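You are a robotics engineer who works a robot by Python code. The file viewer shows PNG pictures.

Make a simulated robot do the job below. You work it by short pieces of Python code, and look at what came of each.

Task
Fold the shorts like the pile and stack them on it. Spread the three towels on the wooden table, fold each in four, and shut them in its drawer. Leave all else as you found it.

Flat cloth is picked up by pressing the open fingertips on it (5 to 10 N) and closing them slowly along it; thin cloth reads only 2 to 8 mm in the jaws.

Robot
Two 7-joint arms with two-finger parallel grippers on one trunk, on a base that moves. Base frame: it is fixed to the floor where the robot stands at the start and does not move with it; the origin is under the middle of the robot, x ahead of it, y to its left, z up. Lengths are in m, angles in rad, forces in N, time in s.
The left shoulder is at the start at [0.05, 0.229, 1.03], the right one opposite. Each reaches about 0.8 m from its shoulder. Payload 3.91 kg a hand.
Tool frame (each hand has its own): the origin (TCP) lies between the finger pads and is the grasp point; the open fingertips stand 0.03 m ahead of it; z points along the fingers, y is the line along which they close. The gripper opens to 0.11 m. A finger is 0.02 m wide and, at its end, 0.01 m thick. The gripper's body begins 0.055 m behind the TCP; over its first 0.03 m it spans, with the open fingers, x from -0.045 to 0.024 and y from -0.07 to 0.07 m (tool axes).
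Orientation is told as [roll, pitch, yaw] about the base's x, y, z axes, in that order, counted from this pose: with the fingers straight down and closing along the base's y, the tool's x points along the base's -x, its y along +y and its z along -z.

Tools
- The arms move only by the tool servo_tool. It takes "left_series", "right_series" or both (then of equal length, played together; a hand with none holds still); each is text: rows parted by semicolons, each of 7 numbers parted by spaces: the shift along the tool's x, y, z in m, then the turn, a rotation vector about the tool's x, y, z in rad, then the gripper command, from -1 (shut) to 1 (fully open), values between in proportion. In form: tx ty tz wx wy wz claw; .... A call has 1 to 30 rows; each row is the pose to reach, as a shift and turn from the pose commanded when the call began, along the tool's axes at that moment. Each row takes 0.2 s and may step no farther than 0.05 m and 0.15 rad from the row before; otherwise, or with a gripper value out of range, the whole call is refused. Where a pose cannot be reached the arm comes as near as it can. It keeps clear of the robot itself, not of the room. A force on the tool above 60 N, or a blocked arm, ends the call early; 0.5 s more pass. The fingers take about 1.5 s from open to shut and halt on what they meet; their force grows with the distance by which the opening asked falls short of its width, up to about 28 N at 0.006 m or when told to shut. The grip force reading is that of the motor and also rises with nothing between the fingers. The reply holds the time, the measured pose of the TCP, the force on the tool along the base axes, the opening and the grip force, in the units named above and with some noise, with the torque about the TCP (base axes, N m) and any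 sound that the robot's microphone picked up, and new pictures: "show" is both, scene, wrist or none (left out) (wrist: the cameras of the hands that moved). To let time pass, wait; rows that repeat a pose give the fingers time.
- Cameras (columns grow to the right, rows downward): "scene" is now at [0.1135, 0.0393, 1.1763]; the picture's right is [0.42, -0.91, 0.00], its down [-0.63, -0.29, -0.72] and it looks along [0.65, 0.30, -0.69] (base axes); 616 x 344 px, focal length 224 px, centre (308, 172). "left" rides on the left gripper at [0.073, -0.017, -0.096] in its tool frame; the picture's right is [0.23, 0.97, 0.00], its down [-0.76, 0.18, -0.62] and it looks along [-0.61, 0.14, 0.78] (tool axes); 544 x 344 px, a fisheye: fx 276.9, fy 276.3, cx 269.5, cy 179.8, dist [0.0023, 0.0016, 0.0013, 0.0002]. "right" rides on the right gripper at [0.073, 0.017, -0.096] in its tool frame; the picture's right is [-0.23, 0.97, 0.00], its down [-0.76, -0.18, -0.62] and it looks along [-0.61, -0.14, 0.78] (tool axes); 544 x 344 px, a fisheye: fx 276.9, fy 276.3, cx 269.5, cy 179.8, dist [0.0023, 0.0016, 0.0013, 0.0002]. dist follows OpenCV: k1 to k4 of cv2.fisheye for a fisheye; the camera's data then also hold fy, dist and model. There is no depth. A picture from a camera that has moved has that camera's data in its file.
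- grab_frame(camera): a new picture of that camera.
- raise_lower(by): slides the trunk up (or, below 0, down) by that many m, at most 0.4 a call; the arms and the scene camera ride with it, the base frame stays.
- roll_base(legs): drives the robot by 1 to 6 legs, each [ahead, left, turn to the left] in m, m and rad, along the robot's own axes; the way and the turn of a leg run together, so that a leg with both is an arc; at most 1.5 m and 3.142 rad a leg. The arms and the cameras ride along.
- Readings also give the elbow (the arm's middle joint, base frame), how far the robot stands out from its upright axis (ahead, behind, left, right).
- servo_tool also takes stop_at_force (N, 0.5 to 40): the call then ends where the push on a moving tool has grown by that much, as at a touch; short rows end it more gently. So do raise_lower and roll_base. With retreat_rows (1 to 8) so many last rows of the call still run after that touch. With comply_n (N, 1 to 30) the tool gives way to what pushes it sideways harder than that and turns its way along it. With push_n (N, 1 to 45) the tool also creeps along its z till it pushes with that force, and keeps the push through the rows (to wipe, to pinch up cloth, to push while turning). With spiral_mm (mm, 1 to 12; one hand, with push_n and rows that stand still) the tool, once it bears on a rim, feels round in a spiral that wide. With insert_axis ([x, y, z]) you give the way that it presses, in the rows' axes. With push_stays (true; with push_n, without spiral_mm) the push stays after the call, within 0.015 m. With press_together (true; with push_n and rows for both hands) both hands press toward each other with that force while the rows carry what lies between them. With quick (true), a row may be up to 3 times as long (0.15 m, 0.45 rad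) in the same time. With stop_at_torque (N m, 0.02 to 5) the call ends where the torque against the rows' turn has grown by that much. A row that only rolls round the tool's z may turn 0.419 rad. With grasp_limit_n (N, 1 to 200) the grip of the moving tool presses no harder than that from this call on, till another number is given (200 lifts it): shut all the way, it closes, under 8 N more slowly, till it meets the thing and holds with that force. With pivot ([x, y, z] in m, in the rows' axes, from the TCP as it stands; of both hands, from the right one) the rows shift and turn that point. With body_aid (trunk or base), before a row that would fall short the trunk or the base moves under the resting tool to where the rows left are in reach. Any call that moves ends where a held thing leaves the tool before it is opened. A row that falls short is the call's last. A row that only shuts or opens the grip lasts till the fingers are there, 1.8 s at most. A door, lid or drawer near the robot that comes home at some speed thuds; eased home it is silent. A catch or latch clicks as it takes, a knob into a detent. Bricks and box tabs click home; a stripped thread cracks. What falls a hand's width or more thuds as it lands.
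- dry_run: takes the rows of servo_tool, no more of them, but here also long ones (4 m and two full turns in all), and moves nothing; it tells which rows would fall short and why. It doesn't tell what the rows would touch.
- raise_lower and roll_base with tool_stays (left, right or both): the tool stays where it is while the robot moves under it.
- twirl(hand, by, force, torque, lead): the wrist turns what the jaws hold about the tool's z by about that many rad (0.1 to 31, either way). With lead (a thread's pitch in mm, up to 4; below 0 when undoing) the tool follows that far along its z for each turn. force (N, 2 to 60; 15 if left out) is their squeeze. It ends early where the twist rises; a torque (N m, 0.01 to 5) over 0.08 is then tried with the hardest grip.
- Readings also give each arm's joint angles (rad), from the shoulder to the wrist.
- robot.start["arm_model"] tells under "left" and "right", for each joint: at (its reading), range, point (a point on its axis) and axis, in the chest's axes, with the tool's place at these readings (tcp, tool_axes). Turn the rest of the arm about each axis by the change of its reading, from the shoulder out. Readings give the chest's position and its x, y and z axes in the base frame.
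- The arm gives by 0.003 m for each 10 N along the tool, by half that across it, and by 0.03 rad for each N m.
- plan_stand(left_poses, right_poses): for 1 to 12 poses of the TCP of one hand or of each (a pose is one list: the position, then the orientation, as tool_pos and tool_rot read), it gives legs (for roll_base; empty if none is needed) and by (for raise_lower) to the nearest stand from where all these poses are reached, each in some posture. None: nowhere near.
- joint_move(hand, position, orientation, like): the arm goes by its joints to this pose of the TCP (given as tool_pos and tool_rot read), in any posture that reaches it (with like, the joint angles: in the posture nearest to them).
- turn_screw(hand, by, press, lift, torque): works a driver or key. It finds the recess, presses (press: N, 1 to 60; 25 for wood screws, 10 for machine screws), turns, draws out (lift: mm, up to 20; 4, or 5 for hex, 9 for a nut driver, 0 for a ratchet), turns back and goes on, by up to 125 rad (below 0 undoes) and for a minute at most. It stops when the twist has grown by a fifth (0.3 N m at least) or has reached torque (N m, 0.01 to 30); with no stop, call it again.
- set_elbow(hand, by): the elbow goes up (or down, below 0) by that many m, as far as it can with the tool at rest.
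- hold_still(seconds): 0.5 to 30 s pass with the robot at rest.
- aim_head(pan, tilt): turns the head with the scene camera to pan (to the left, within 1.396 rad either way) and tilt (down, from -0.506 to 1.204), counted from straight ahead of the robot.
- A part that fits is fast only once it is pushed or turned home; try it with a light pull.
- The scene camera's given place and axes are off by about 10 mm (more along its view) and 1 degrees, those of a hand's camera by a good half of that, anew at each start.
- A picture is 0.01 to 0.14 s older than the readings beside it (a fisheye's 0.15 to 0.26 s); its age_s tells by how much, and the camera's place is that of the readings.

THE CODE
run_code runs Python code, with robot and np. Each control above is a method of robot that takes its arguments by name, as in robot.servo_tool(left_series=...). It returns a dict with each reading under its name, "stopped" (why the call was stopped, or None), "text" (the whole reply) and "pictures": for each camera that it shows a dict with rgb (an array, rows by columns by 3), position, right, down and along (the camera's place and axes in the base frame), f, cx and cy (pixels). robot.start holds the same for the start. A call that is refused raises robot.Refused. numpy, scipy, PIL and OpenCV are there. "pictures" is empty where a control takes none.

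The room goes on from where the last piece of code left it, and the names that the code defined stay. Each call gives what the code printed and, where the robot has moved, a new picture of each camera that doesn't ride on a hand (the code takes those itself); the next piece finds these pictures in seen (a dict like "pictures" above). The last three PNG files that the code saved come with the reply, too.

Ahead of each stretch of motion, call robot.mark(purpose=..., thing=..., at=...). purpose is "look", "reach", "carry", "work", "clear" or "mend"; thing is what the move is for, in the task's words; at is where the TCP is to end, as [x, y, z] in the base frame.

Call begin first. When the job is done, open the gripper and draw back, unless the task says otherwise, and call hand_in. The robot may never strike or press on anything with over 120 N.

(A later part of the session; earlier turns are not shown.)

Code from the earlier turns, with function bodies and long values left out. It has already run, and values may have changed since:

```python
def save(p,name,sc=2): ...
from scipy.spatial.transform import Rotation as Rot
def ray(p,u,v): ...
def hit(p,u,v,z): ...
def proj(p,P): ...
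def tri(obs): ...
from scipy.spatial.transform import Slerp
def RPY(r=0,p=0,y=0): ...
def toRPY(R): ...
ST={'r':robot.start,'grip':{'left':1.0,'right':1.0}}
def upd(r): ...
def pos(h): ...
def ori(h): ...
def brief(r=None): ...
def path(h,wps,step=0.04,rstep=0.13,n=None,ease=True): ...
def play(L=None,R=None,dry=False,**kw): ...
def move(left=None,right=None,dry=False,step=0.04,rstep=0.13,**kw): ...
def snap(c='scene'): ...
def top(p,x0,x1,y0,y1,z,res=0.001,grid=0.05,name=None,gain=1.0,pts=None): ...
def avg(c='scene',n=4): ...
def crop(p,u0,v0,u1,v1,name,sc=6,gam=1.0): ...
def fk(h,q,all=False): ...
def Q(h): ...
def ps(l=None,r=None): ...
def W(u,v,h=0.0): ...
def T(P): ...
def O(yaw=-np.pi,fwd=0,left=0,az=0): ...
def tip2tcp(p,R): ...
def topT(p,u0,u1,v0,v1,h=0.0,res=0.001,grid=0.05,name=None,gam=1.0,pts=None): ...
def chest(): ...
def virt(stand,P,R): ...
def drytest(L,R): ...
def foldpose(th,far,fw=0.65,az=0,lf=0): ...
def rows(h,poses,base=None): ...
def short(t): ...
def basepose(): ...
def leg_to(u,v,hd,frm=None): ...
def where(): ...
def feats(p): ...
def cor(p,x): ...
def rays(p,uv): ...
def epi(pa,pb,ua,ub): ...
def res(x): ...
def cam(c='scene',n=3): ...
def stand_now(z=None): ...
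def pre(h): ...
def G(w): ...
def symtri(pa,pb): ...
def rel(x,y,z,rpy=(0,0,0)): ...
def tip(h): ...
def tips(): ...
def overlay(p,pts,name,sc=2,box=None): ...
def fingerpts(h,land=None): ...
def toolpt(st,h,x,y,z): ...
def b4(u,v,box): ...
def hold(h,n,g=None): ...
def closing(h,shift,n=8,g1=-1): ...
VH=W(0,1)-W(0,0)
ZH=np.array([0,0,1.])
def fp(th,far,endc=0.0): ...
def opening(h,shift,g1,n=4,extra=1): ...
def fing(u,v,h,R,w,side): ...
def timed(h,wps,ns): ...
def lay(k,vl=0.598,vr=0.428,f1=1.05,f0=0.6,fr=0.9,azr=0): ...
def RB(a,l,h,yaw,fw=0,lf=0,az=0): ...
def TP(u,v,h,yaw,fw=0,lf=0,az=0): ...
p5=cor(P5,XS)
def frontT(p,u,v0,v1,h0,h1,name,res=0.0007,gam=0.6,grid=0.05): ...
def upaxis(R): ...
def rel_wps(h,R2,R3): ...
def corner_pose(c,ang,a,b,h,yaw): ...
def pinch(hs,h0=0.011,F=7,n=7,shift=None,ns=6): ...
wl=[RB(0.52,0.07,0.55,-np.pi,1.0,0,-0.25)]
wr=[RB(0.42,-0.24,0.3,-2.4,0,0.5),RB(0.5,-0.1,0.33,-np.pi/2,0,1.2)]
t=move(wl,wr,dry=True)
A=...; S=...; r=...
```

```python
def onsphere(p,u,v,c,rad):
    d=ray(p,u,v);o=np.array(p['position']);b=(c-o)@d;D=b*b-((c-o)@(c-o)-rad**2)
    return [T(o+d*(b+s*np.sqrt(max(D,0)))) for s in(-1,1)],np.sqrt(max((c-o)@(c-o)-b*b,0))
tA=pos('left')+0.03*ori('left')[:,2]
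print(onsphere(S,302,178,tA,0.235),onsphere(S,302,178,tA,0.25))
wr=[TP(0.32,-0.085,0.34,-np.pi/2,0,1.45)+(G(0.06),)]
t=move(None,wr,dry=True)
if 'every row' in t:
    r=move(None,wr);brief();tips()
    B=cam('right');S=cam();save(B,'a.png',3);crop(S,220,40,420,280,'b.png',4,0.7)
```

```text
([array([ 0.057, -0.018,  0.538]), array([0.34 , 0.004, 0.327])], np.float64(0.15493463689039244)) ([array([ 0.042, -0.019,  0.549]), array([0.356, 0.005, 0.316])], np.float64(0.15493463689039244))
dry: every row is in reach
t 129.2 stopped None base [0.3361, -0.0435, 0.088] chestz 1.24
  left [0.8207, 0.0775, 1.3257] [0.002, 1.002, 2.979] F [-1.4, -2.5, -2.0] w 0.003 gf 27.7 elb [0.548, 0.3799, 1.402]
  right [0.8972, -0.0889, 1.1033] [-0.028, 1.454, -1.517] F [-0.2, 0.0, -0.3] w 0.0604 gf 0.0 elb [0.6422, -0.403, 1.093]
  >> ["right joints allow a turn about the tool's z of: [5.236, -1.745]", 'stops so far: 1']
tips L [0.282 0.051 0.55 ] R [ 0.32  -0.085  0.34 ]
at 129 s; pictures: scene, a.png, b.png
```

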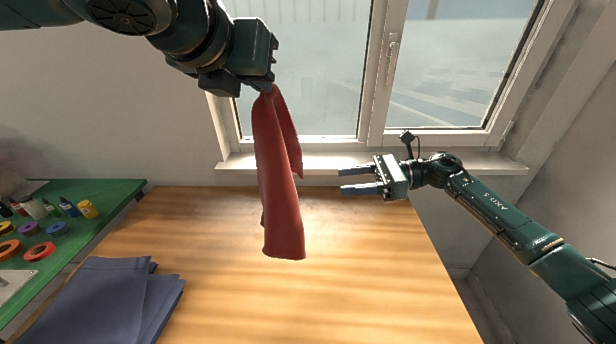

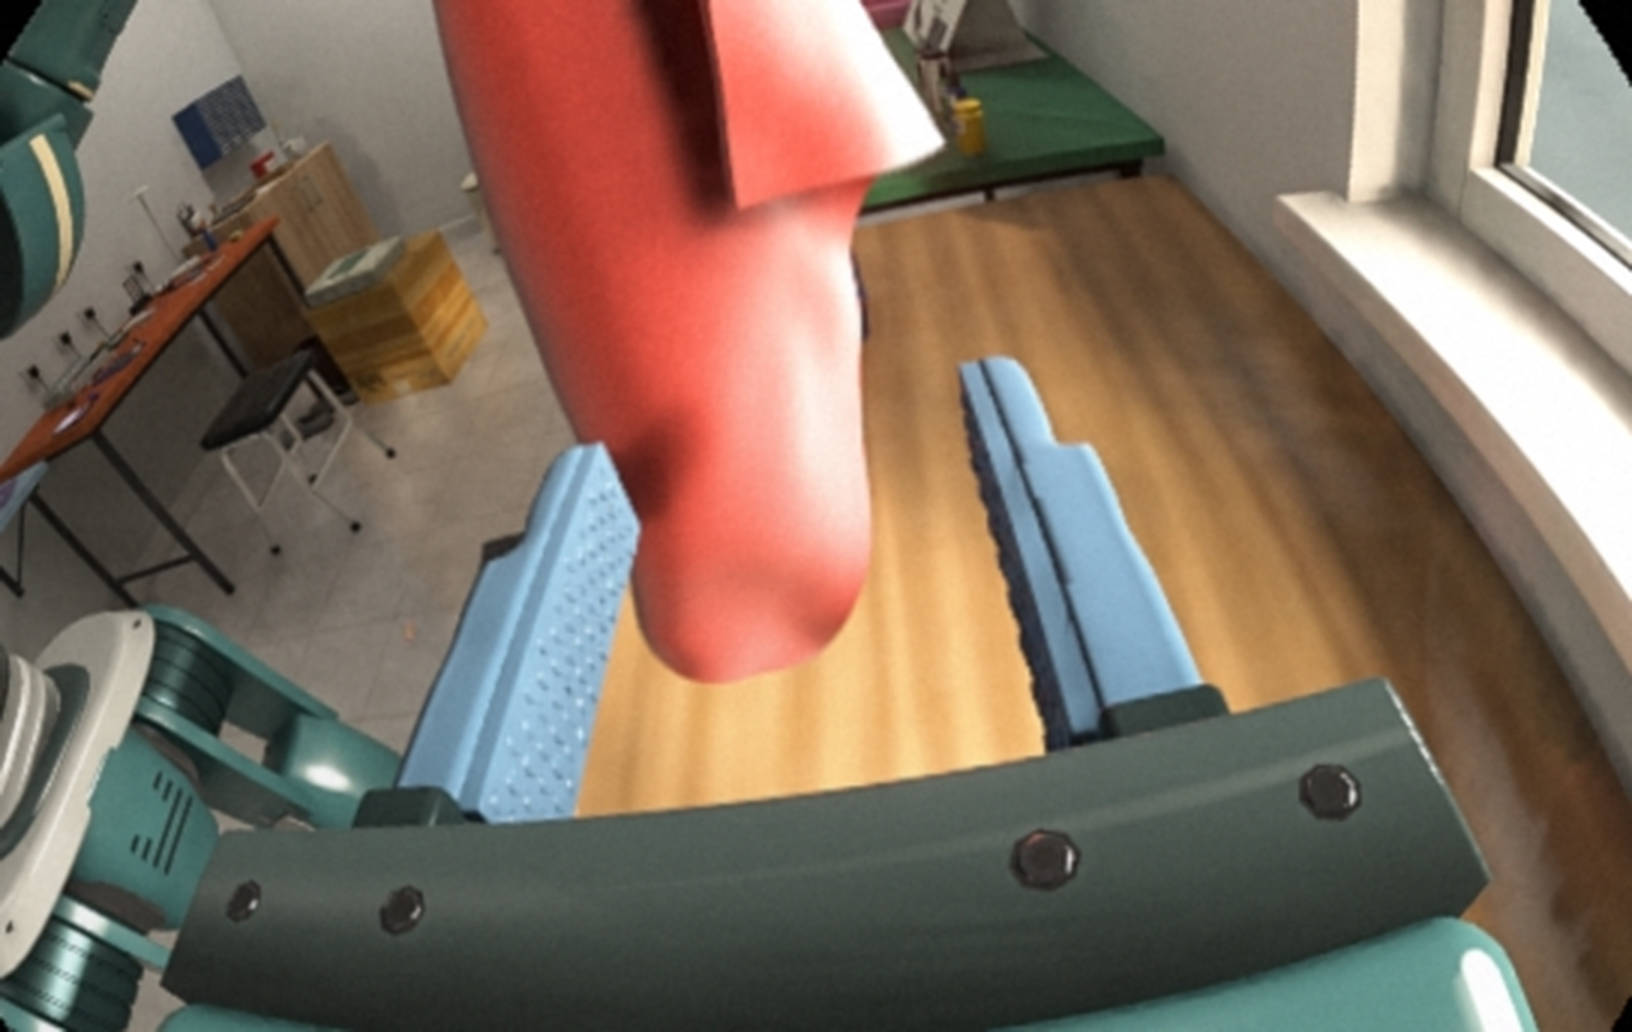

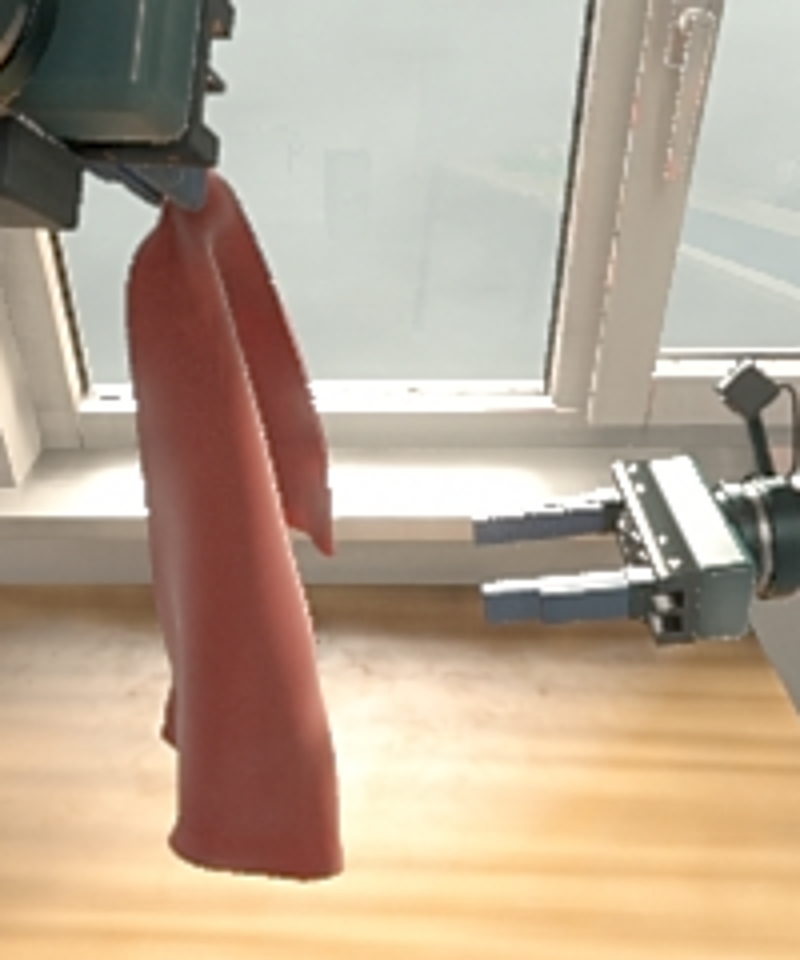

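```python
def tri2(obs):
    X=tri(obs);return T(X),[np.round(proj(p,X)-[u,v],1).tolist() for p,u,v in obs]
print('B',tri2([(B,245.7,68.7),(S,302.6,177.9)]))
def epiline(pa,ua,pb,rng=(0.1,0.7),n=13):
    d=ray(pa,*ua);return [(np.array(pa['position'])+d*t) for t in np.linspace(*rng,n)]
for nm,q in(('far end',(314,48.5)),('edge up',(235,1)),('bottom',(238,227)),('bottomR',(286,200))):
    print(nm,[(T(X).round(3).tolist(),proj(S,X).round(0).tolist()) for X in epiline(B,q,S,(0.16,0.36),6)])
A=cam('left');save(A,'a.png');crop(S,280,130,330,200,'b.png',12,0.7)
```

```text
B (array([0.31 , 0.001, 0.352]), [[-0.6, 1.8], [-0.2, -0.6]])
far end [([0.358, -0.043, 0.372], [322.0, 158.0]), ([0.362, -0.006, 0.359], [306.0, 162.0]), ([0.366, 0.032, 0.346], [291.0, 166.0]), ([0.369, 0.069, 0.332], [276.0, 169.0]), ([0.373, 0.107, 0.319], [262.0, 173.0]), ([0.377, 0.144, 0.305], [249.0, 176.0])]
edge up [([0.323, -0.036, 0.408], [319.0, 152.0]), ([0.318, 0.004, 0.404], [300.0, 155.0]), ([0.313, 0.043, 0.399], [281.0, 158.0]), ([0.308, 0.083, 0.395], [263.0, 161.0]), ([0.303, 0.122, 0.391], [244.0, 164.0]), ([0.298, 0.161, 0.386], [225.0, 167.0])]
bottom [([0.295, -0.102, 0.304], [348.0, 199.0]), ([0.283, -0.079, 0.273], [338.0, 212.0]), ([0.271, -0.056, 0.243], [327.0, 225.0]), ([0.259, -0.033, 0.212], [317.0, 238.0]), ([0.247, -0.01, 0.182], [308.0, 250.0]), ([0.235, 0.012, 0.151], [298.0, 262.0])]
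bottomR [([0.325, -0.09, 0.305], [341.0, 190.0]), ([0.32, -0.064, 0.275], [330.0, 200.0]), ([0.315, -0.038, 0.245], [319.0, 211.0]), ([0.311, -0.012, 0.215], [309.0, 220.0]), ([0.306, 0.014, 0.185], [299.0, 230.0]), ([0.301, 0.04, 0.155], [290.0, 238.0])]
at 129 s; pictures: a.png, b.png
```

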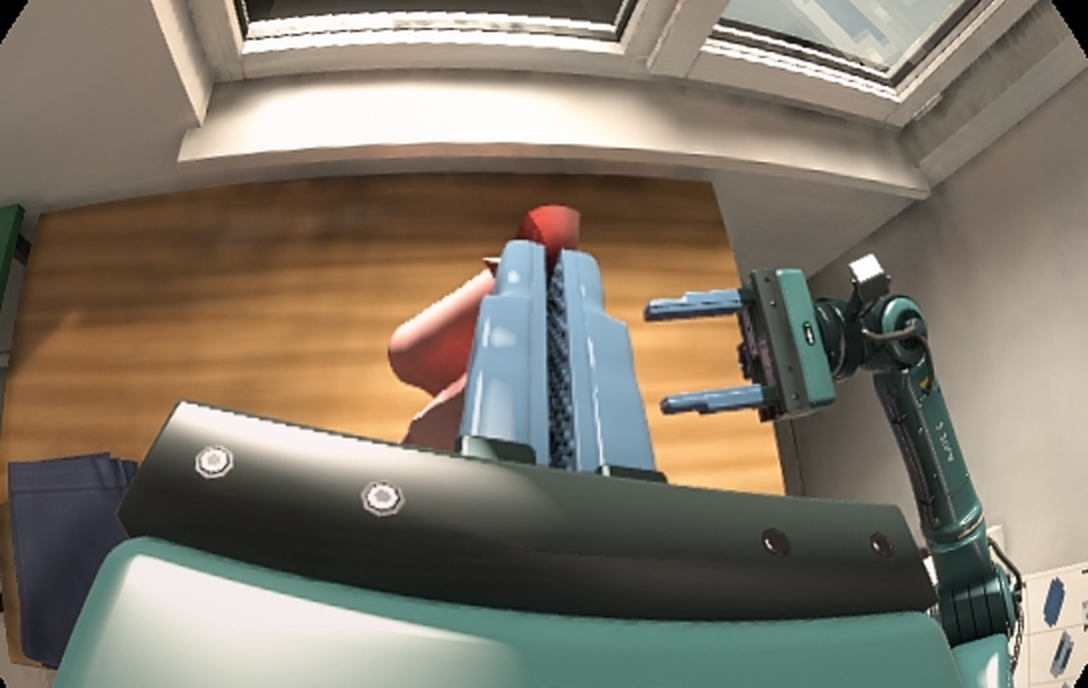

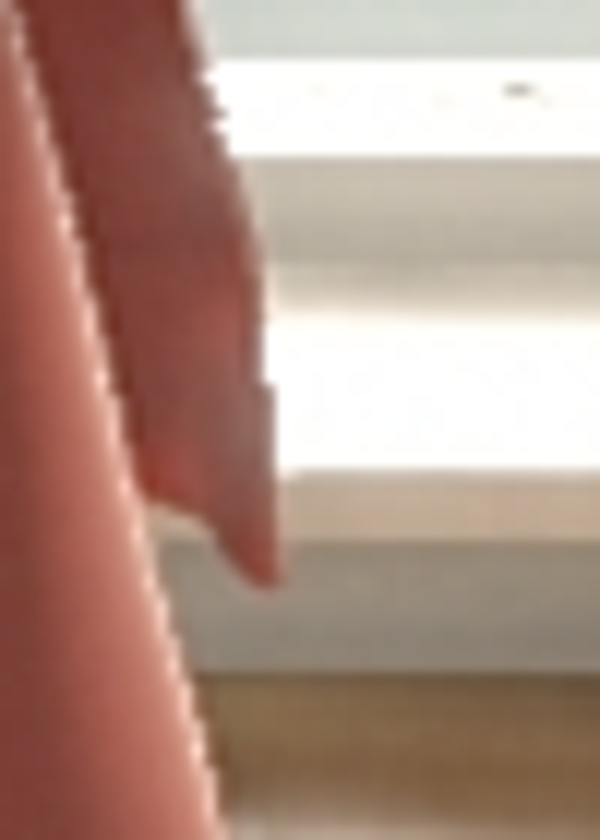

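```python
Rg=O(-np.pi/2,0,1.42,-0.8);Fp=W(0.338,0.008,0.365)
pre_=tip2tcp(Fp-0.055*Rg[:,2],Rg);gr=tip2tcp(Fp,Rg)
t=move(None,[(pre_,Rg,G(0.055)),(gr,Rg)],dry=True)
if 'every row' in t:
    r=move(None,[(pre_,Rg,G(0.055))]);brief();tips();print(Q('right'))
    B=cam('right');S=cam()
    ax=[(Fp+Rg@[sx*0.01,sy*0.0275,0],(0,255,0)) for sx in(-1,1) for sy in(-1,1)]+[(W(0.31,0.001,0.352),(0,255,255))]
    overlay(B,ax,'a.png',3);overlay(S,ax,'b.png',5,(220,70,420,270))
```

```text
dry: every row is in reach
t 131.6 stopped None base [0.3361, -0.0436, 0.088] chestz 1.2403
  left [0.8208, 0.0775, 1.3262] [0.004, 1.002, 2.981] F [-1.4, -2.7, -1.8] w 0.003 gf 28.2 elb [0.548, 0.3799, 1.402]
  right [0.85, -0.0289, 1.1377] [0.036, 1.419, -2.259] F [-0.6, 0.7, -0.3] w 0.0554 gf 0.0 elb [0.5979, -0.4138, 1.047]
  >> ["right joints allow a turn about the tool's z of: [2.443, -3.84]", 'stops so far: 1']
tips L [0.282 0.051 0.55 ] R [ 0.299 -0.03   0.373]
[ 0.696  0.602 -0.792  2.079 -2.634  0.667  0.445]
at 132 s; pictures: scene, a.png, b.png
```

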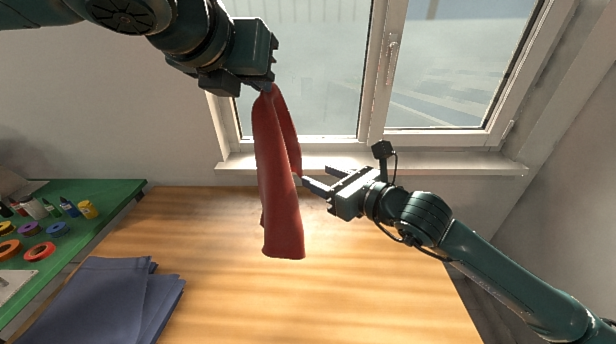

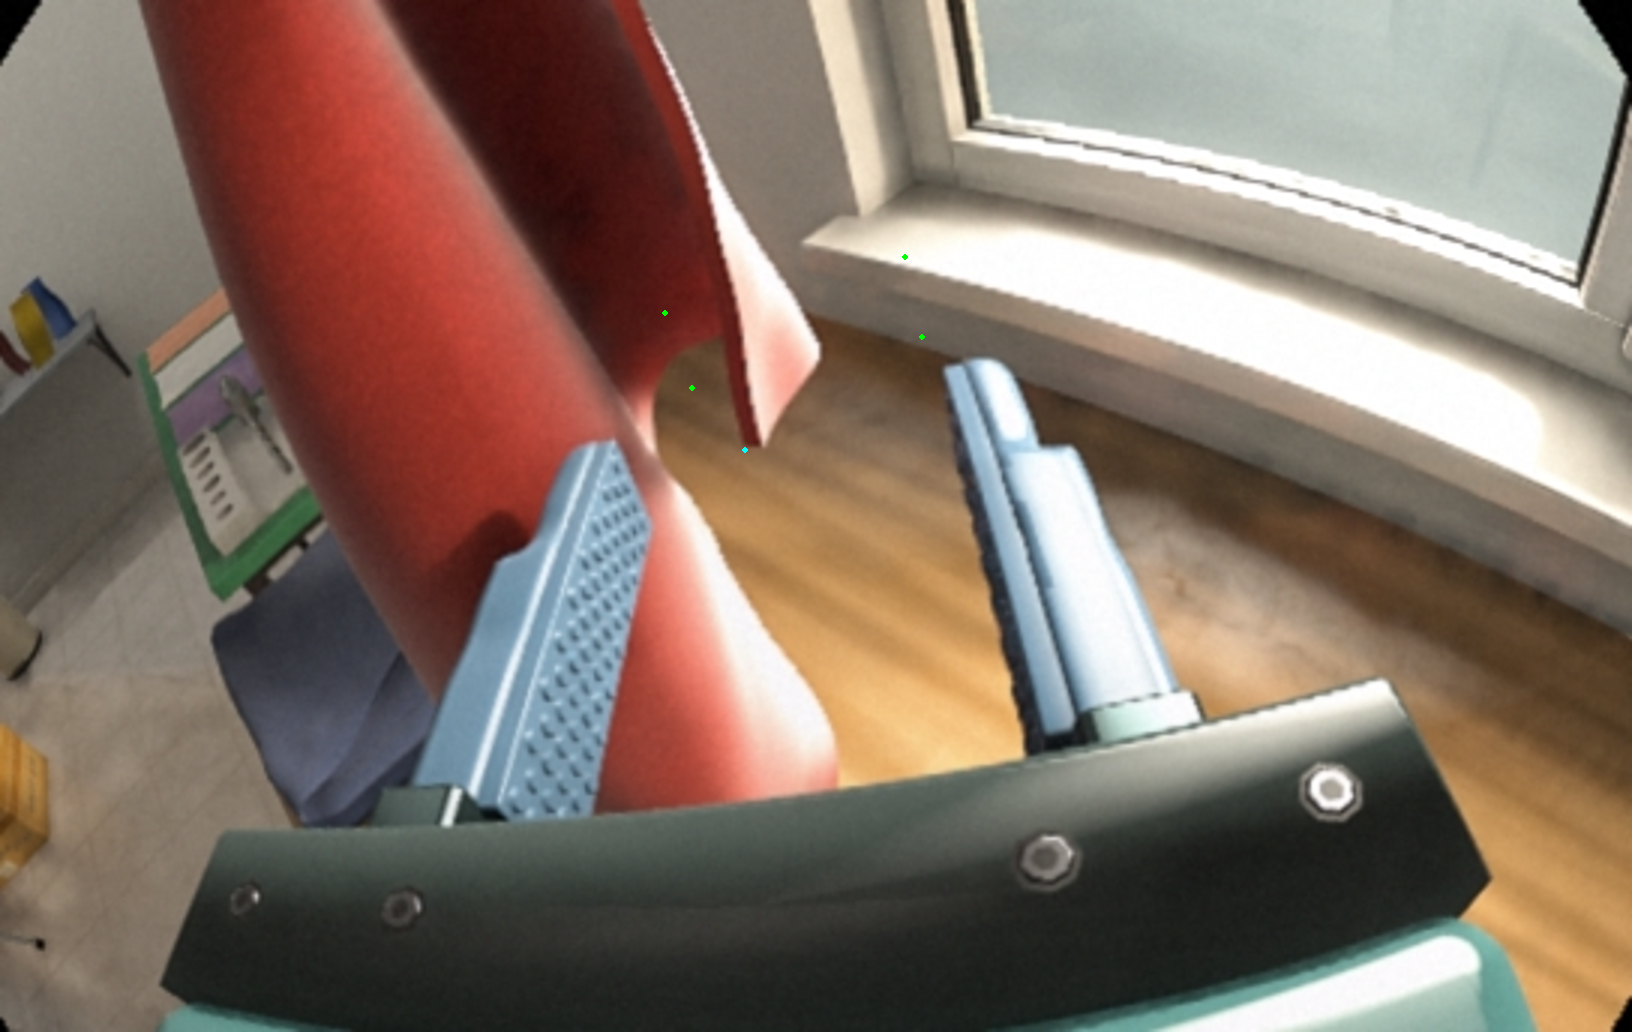

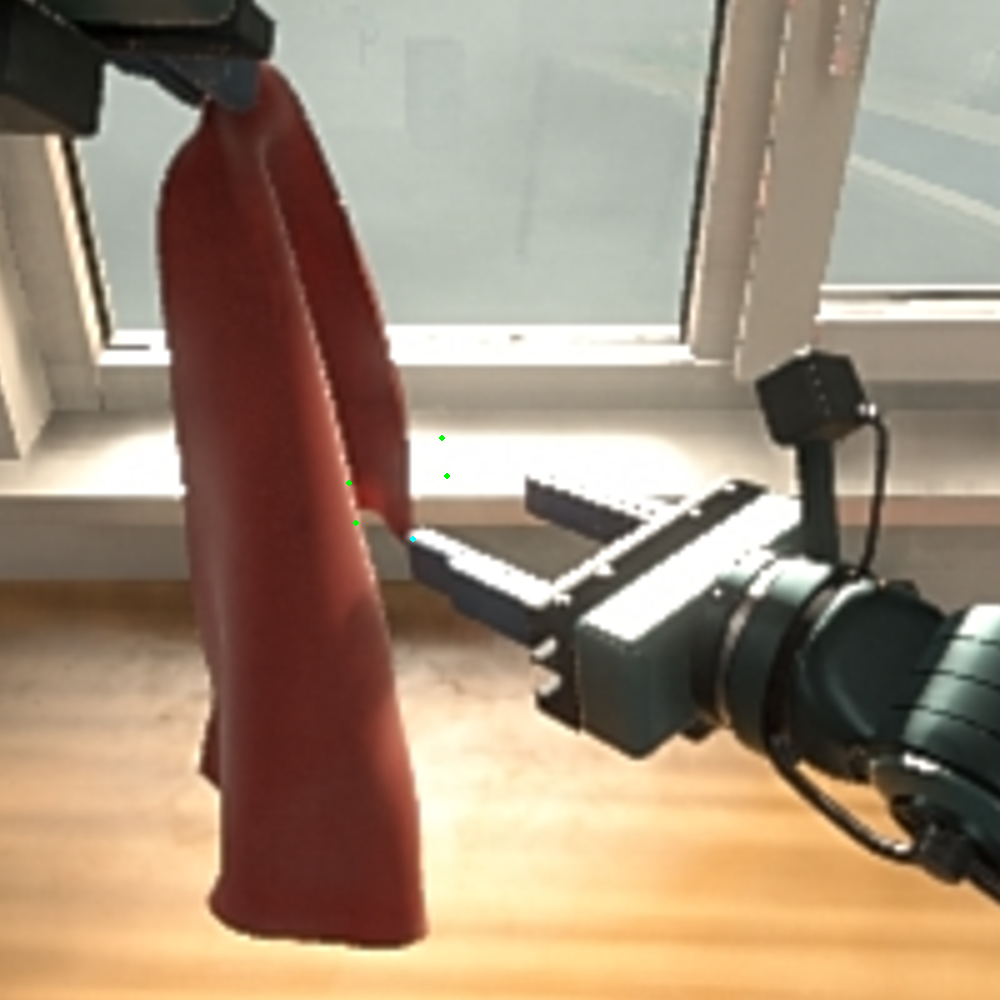

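```python
robot.mark(purpose='reach',thing='the red towel',at=gr.tolist())
Rr=timed('right',[(gr,Rg,G(0.05)),(gr,Rg,-1),(gr,Rg,-1)],[3,4,2])
r=play(None,Rr);brief();B=cam('right');save(B,'a.png')
wl=[RB(0.53,0.1,0.54,-np.pi,1.0,0,-0.15),RB(0.54,0.12,0.53,-np.pi,1.0,0,0)]
wr=[TP(0.31,-0.045,0.43,-np.pi/2,0.55,0.9,-0.25),RB(0.54,-0.08,0.53,-np.pi/2,0.8,0.15)]
L=timed('left',wl,[6,7]);R=timed('right',wr,[6,7])
print([round(float(np.linalg.norm((a[0]+0.03*a[1][:,2])-(b[0]+0.02*b[1][:,2]))),3) for a,b in zip(L,R)])
t=play(L,R,dry=True)
if 'every row' in t and r['right_grip_width']>0.0012:
    robot.mark(purpose='work',thing='the red towel',at=R[-1][0].tolist())
    r=play(L,R);brief();tips()
    S=cam();save(S,'b.png',3)
```

```text
t 134.7 stopped None base [0.3361, -0.0436, 0.09] chestz 1.2403
  left [0.8207, 0.0772, 1.3261] [0.004, 1.002, 2.979] F [-1.4, -2.6, -2.1] w 0.003 gf 27.7 elb [0.548, 0.3799, 1.402]
  right [0.8859, 0.0134, 1.1297] [-0.017, 1.426, -2.307] F [-0.6, 0.7, -0.3] w 0.003 gf 28.2 elb [0.6222, -0.3681, 1.0432]
  >> ["right joints allow a turn about the tool's z of: [2.094, -3.84]", 'stops so far: 1']
[0.188, 0.181, 0.176, 0.172, 0.17, 0.169, 0.17, 0.172, 0.176, 0.181, 0.187, 0.194, 0.202]
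dry: every row is in reach
t 137.8 stopped None base [0.3361, -0.0436, 0.09] chestz 1.2399
  left [0.8356, 0.1224, 1.3064] [0.002, 0.999, -3.046] F [-1.4, -2.8, -1.9] w 0.003 gf 28.3 elb [0.548, 0.3792, 1.4021]
  right [0.8579, -0.0802, 1.3114] [0.798, 0.127, -1.426] F [-1.4, 1.0, -1.1] w 0.003 gf 27.6 elb [0.6848, -0.3807, 1.3052]
  >> ["left joints allow a turn about the tool's z of: [1.396, -5.236]", "right joints allow a turn about the tool's z of: [3.665, -2.618]", 'stops so far: 1']
tips L [0.301 0.101 0.53 ] R [ 0.303 -0.099  0.531]
at 138 s; pictures: scene, a.png, b.png
```

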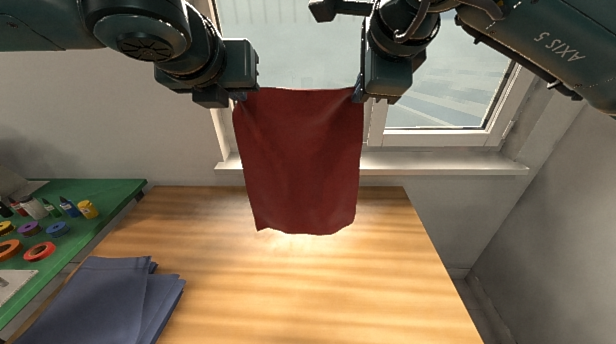

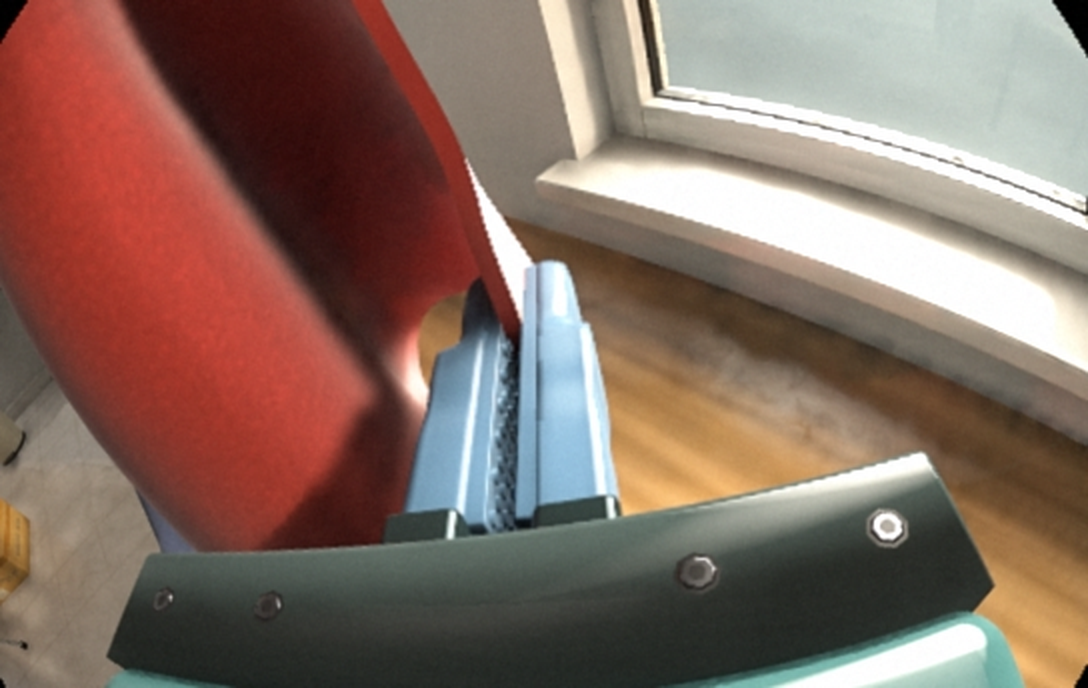

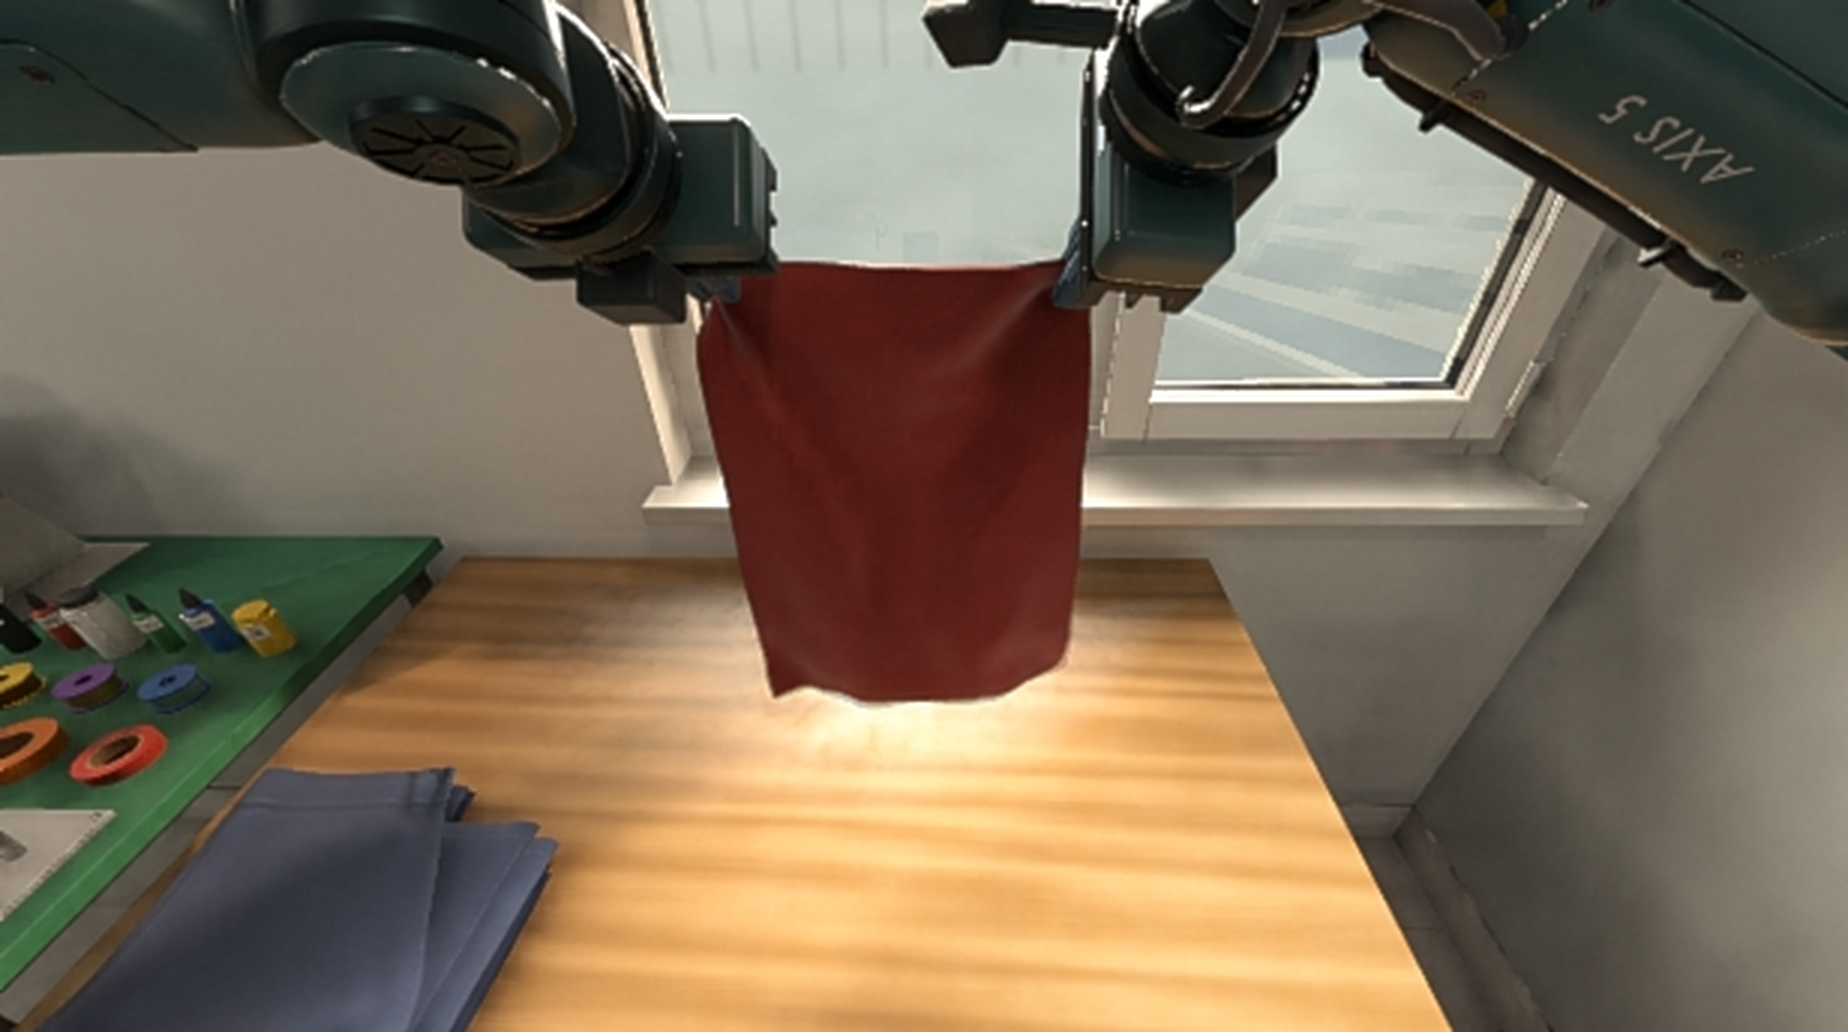

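```python
S=cam();frontT(S,0.30,-0.2,0.2,0.05,0.6,'a.png',gam=0.55);A=cam('left');B=cam('right');crop(A,0,0,544,344,'b.png',2,0.6);crop(B,0,0,544,344,'c.png',2,0.6)
```

```text
at 140 s; pictures: a.png, b.png, c.png
```

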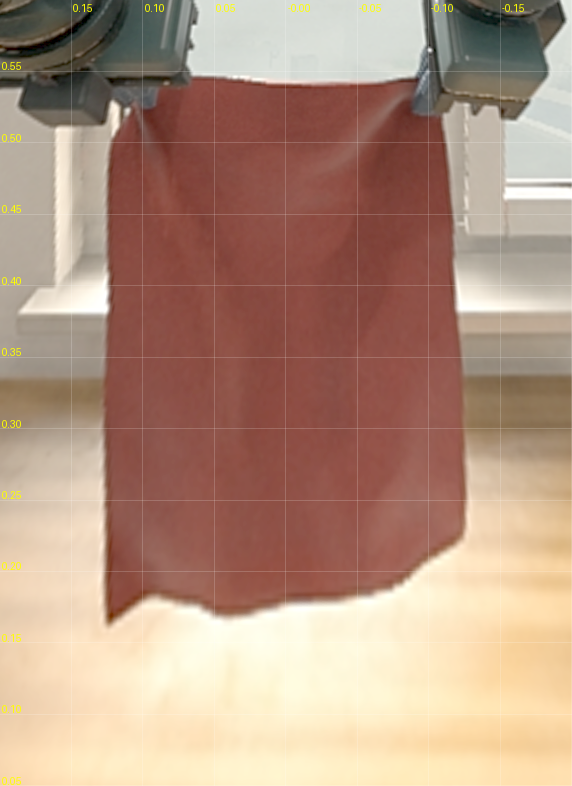

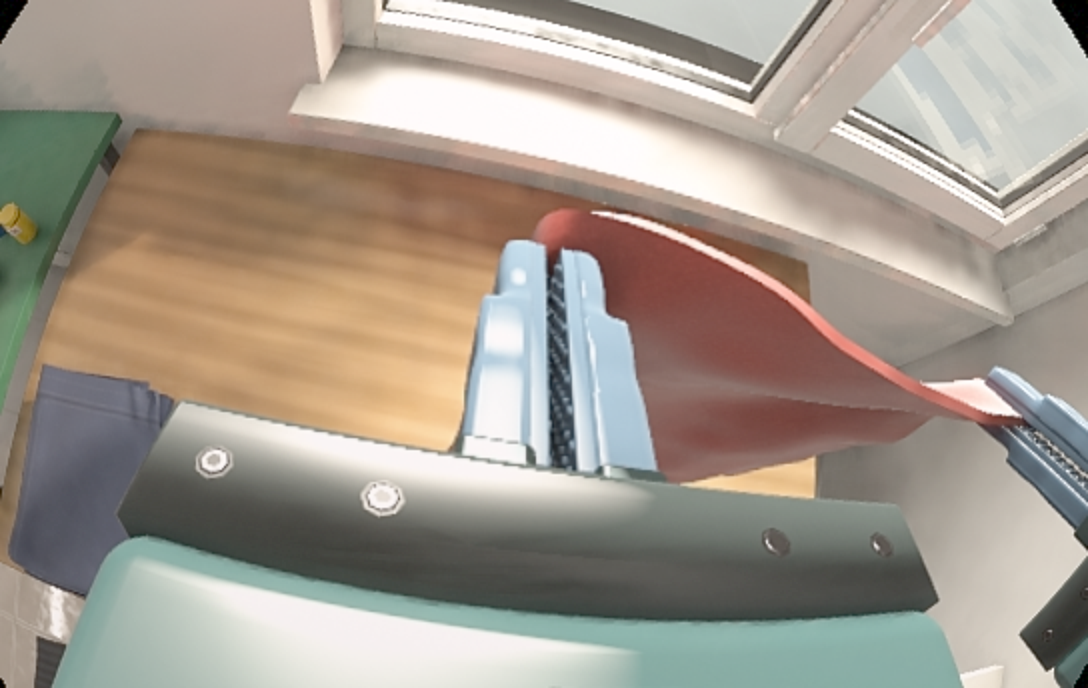

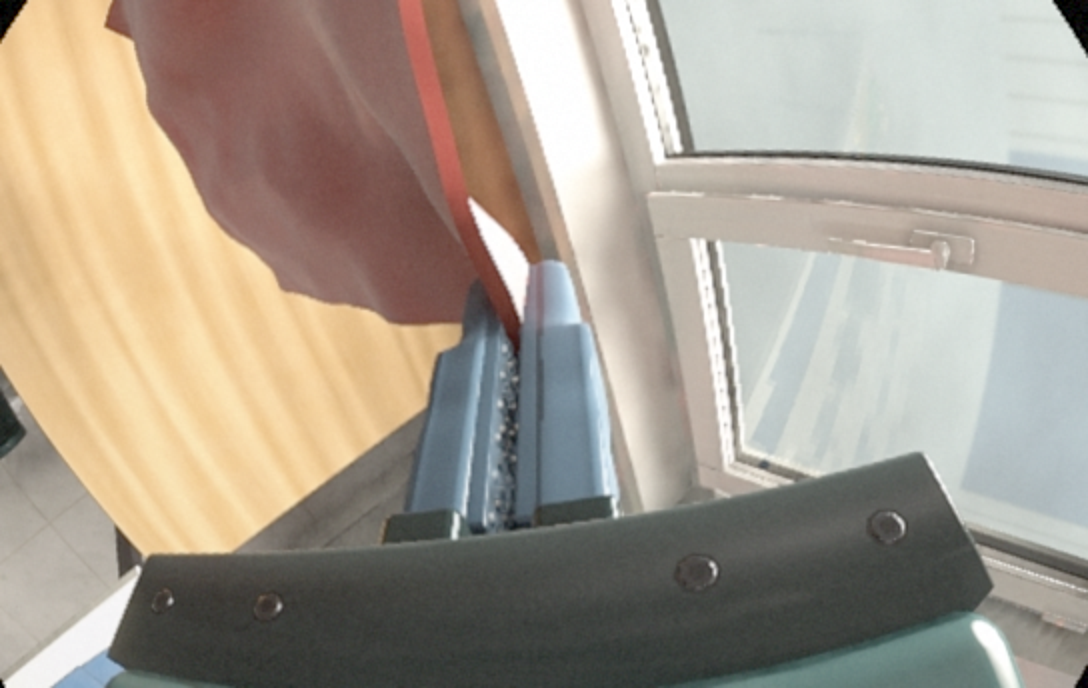

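```python
import time
Sprev=S
print('sill',T(tri([(p5,218.5,56),(S,214.5,168)])),T(tri([(p5,479,42.5),(S,528,168.5)])))
ang=1.2;d_=np.array([np.cos(ang),np.sin(ang)]);n_=np.array([-np.sin(ang),np.cos(ang)]);c_=np.array([0.362,0.19])
def lay1(k,fl=(0.7,0.3),azl=(0.8,0.6),fr=(1.1,0.7),azr=(0.7,0.8)):
    s=0.02+0.385*(1-k);h=0.025+0.35*(1-k);pl=c_+s*d_+0.1*n_;pr=c_+s*d_-0.105*n_
    m=lambda a:a[0]+(a[1]-a[0])*k
    return TP(pl[0],pl[1],h,-np.pi,m(fl),0,m(azl)),TP(pr[0],pr[1],h,-np.pi/2+0.35,m(fr),0,m(azr))
ks=np.linspace(0,1,7)
for S_ in[(-0.22,0.3,0.4,1.2),(-0.22,0.36,0.4,1.2),(-0.22,0.3,0.4,1.12),(-0.22,0.25,0.45,1.15),(-0.22,0.36,0.3,1.15)]:
    print(S_,short(drytest([(*virt(S_,*lay1(k)[0]),-1) for k in ks],[(*virt(S_,*lay1(k)[1]),-1) for k in ks])))
```

```text
sill [0.661 0.384 0.137] [ 0.678 -0.872  0.128]
(-0.22, 0.3, 0.4, 1.2) left hand would fall short: row 6, 7 (row 6: joint 2 at its end (1 is at the shoulder); short by 0.052 m and 0.035 rad; no clear posture reaches the l || right hand would fall short: row 1 (row 1: the arm is stretched; short by 0.008 m and 0.017 rad; another posture of the arm reaches the last pose; wit
(-0.22, 0.36, 0.4, 1.2) left hand would fall short: row 4, 5, 6, 7 (row 4: joint 2 at its end (1 is at the shoulder); short by 0.011 m and 0.017 rad; no clear posture reaches
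(-0.22, 0.3, 0.4, 1.12) left hand would fall short: row 6, 7 (row 6: joint 2 at its end (1 is at the shoulder); short by 0.035 m and 0.035 rad; no clear posture reaches the l || right hand would fall short: row 1 (row 1: the arm is stretched; short by 0.018 m and 0.035 rad; another posture of the arm reaches the last pose; wit
(-0.22, 0.25, 0.45, 1.15) left hand would fall short: row 7 (row 7: joint 2 at its end (1 is at the shoulder); short by 0.069 m and 0.052 rad; no clear posture reaches the last || right hand would fall short: row 1 (row 1: the arm is stretched; short by 0.03 m and 0.052 rad; another posture of the arm reaches the last pose; with
(-0.22, 0.36, 0.3, 1.15) left hand would fall short: row 6, 7 (row 6: joint 2 at its end (1 is at the shoulder); short by 0.073 m and 0.07 rad; no clear posture reaches the la || right hand would fall short: row 1 (row 1: the arm is stretched; short by 0.009 m and 0.017 rad; another posture of the arm reaches the last pose; wit
at 140 s; pictures: scene
```

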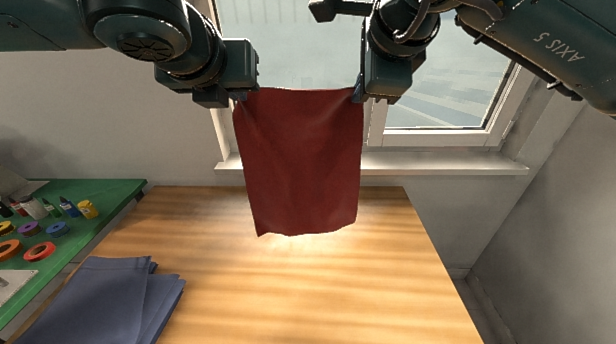

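```python
for S_ in[(-0.22,0.3,0.4,1.2),(-0.22,0.28,0.33,1.2),(-0.22,0.32,0.3,1.2)]:
  for fl,azl in(((0.7,0.3),(0.7,0.0)),((0.7,0.05),(0.7,0.5)),((0.7,0.5),(0.6,-0.1))):
    kw=dict(fl=fl,azl=azl,fr=(1.25,0.7),azr=(0.65,0.8))
    print(S_,fl,azl,short(drytest([(*virt(S_,*lay1(k,**kw)[0]),-1) for k in ks],[(*virt(S_,*lay1(k,**kw)[1]),-1) for k in ks])))
```

```text
(-0.22, 0.3, 0.4, 1.2) (0.7, 0.3) (0.7, 0.0) left hand would fall short: row 7 (row 7: joint 2 at its end (1 is at the shoulder); short by 0.049 m and 0.087 rad; no clear posture reaches the last
(-0.22, 0.3, 0.4, 1.2) (0.7, 0.05) (0.7, 0.5) left hand would fall short: row 6, 7 (row 6: joint 2 at its end (1 is at the shoulder); short by 0.053 m and 0.07 rad; no clear posture reaches the la
(-0.22, 0.3, 0.4, 1.2) (0.7, 0.5) (0.6, -0.1) every row is in reach
(-0.22, 0.28, 0.33, 1.2) (0.7, 0.3) (0.7, 0.0) right hand would fall short: row 1 (row 1: the arm is stretched; short by 0.022 m and 0.052 rad; another posture of the arm reaches the last pose; wit
(-0.22, 0.28, 0.33, 1.2) (0.7, 0.05) (0.7, 0.5) left hand would fall short: row 7 (row 7: joint 2 at its end (1 is at the shoulder); short by 0.054 m and 0.07 rad; no clear posture reaches the last  || right hand would fall short: row 1 (row 1: the arm is stretched; short by 0.022 m and 0.052 rad; another posture of the arm reaches the last pose; wit
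(-0.22, 0.28, 0.33, 1.2) (0.7, 0.5) (0.6, -0.1) right hand would fall short: row 1 (row 1: the arm is stretched; short by 0.022 m and 0.052 rad; another posture of the arm reaches the last pose; wit
(-0.22, 0.32, 0.3, 1.2) (0.7, 0.3) (0.7, 0.0) left hand would fall short: row 7 (row 7: joint 2 at its end (1 is at the shoulder); short by 0.02 m and 0.035 rad; the last pose is in reach with the || right hand would fall short: row 1 (row 1: the arm is stretched; short by 0.007 m and 0.017 rad; another posture of the arm reaches the last pose; wit
(-0.22, 0.32, 0.3, 1.2) (0.7, 0.05) (0.7, 0.5) left hand would fall short: row 6, 7 (row 6: joint 2 at its end (1 is at the shoulder); short by 0.007 m and 0.017 rad; no clear posture reaches the l || right hand would fall short: row 1 (row 1: the arm is stretched; short by 0.007 m and 0.017 rad; another posture of the arm reaches the last pose; wit
(-0.22, 0.32, 0.3, 1.2) (0.7, 0.5) (0.6, -0.1) right hand would fall short: row 1 (row 1: the arm is stretched; short by 0.007 m and 0.017 rad; another posture of the arm reaches the last pose; wit
at 140 s; pictures: scene
```

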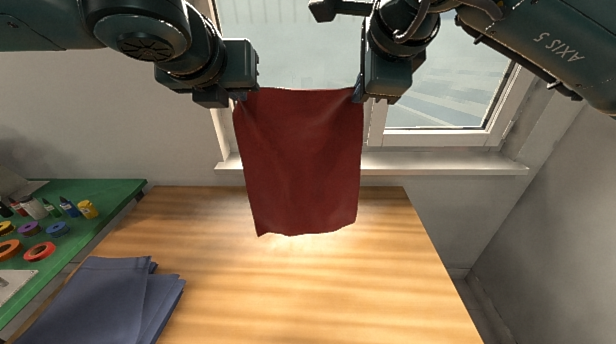

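```python
robot.mark(purpose='work',thing='the red towel',at=W(0.47,0.175,0.05).tolist())
r=upd(robot.roll_base(legs=[leg_to(-0.228,0.3,0.4)]));print(r['stopped']);where()
kw=dict(fl=(0.7,0.55),azl=(0.6,-0.1),fr=(1.25,0.7),azr=(0.65,0.8))
ks=np.r_[np.linspace(0,0.9,14),0.95,0.98,1.0]
a0,b0=lay1(-0.06,**kw)
def up(p,dz,dv=0): return (p[0]+dz*ZH+dv*VH,p[1])
l0,r0=lay1(0,**kw)
L=timed('left',[up(l0,0.04,-0.005),l0],[9,2])+[(*lay1(k,**kw)[0],-1) for k in ks[1:]]
R=timed('right',[up(r0,0.04,-0.005),r0],[9,2])+[(*lay1(k,**kw)[1],-1) for k in ks[1:]]
print([round(float(np.linalg.norm((a[0]+0.03*a[1][:,2])-(b[0]+0.03*b[1][:,2]))),3) for a,b in zip(L,R)])
t=play(L,R,dry=True)
```

```text
None
stand u,v,hd,z -0.228 0.299 0.401 1.2397 odo [0.3154, 0.28, 0.482]
[0.192, 0.189, 0.189, 0.192, 0.195, 0.199, 0.202, 0.205, 0.205, 0.205, 0.205, 0.205, 0.205, 0.205, 0.205, 0.205, 0.205, 0.205, 0.205, 0.205, 0.205, 0.205, 0.205, 0.205, 0.205, 0.205, 0.205]
dry: left hand would fall short: row 25, 26, 27 (row 25: the arm would meet the robot's body; short by 0.003 m and 0.0 rad; the last pose is in reach with the trunk moved by -0.05 m; with body_aid the robot looks for a place from which the rows are in reach)
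at 144 s; pictures: scene
```

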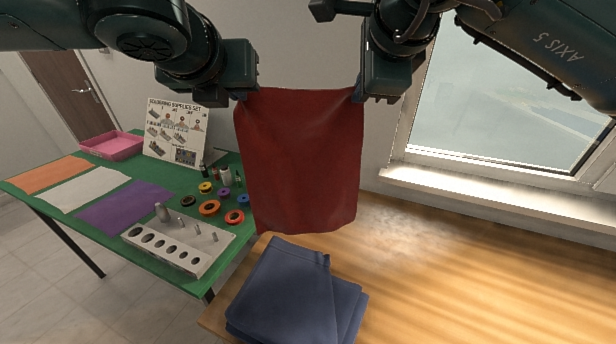

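```python
r=upd(robot.raise_lower(by=-0.05));print(r['stopped']);where()
L=timed('left',[up(l0,0.04,-0.005),l0],[9,2])+[(*lay1(k,**kw)[0],-1) for k in ks[1:]]
R=timed('right',[up(r0,0.04,-0.005),r0],[9,2])+[(*lay1(k,**kw)[1],-1) for k in ks[1:]]
t=play(L,R,dry=True)
if 'every row' in t:
    r=play(L,R);brief();tips()
    A=cam('left');B=cam('right');S=cam();save(A,'a.png');save(B,'b.png');save(S,'c.png')
```

```text
None
stand u,v,hd,z -0.229 0.298 0.401 1.1897 odo [0.3155, 0.2797, 0.482]
dry: every row is in reach
Traceback (most recent call last):
  File "code58", line 7, in <module>
    r=play(L,R);brief();tips()
  File "code4", line 61, in play
    r=upd(robot.servo_tool(**a,**kw))
          ~~~~~~~~~~~~~~~~^^^^^^^^^^
Refused: row 1 steps farther than a row can; nothing moved
at 147 s; pictures: scene
```

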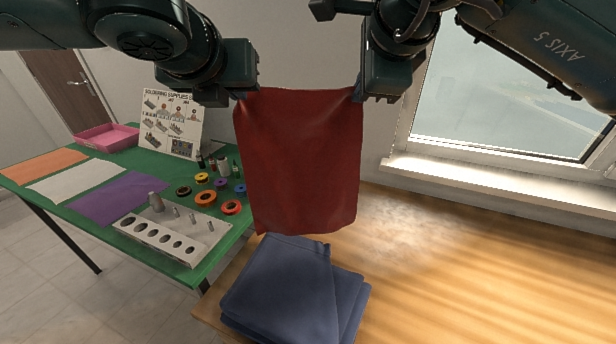

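```python
_play=play
def split(L,R):
    hs=[(h,S_) for h,S_ in(('left',L),('right',R)) if S_]
    n=max(len(S_) for h,S_ in hs);hs=[(h,[(pos(h),ori(h),ST['grip'][h])]+S_+[S_[-1]]*(n-len(S_))) for h,S_ in hs]
    cost=np.ones(n)
    for h,S_ in hs:
        for i in range(n):
            cost[i]=max(cost[i],np.linalg.norm(S_[i+1][0]-S_[i][0])/0.046,Rot.from_matrix(S_[i][1].T@S_[i+1][1]).magnitude()/0.13)
    if cost.max()<=1.0: return L,R
    s=np.r_[0,np.cumsum(cost)];N=int(np.ceil(s[-1]));t=np.linspace(0,s[-1],N+1)[1:];out={}
    for h,S_ in hs:
        P=np.array([q[0] for q in S_]);rr=Slerp(s,Rot.from_matrix(np.array([q[1] for q in S_])))(np.clip(t,0,s[-1]));g=np.interp(t,s,[q[2] for q in S_])
        out[h]=[(np.array([np.interp(t[i],s,P[:,k]) for k in range(3)]),rr[i].as_matrix(),float(g[i])) for i in range(N)]
    return out.get('left'),out.get('right')
def play(L=None,R=None,dry=False,**kw):
    if not kw.get('quick'): L,R=split(L,R)
    return _play(L,R,dry=dry,**kw)
r=play(L,R);brief();tips()
A=cam('left');B=cam('right');S=cam();save(A,'a.png');save(B,'b.png');save(S,'c.png')
```

```text
t 154.0 stopped None base [0.3155, 0.2797, 0.482] chestz 1.1896
  left [0.8092, 0.2663, 0.8099] [-0.004, 0.552, 3.122] F [0.0, -3.0, -1.8] w 0.003 gf 28.0 elb [0.5449, 0.4971, 1.0748]
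  right [1.0079, 0.1915, 0.8066] [0.67, -0.222, -0.426] F [-1.1, 0.5, -0.4] w 0.003 gf 28.5 elb [0.7129, -0.0618, 1.0868]
  >> ["left joints allow a turn about the tool's z of: [1.047, -1.222]", "right joints allow a turn about the tool's z of: [6.283, -0.698]", 'stops so far: 1']
tips L [0.276 0.245 0.024] R [0.466 0.17  0.024]
at 154 s; pictures: scene, a.png, b.png, c.png
```

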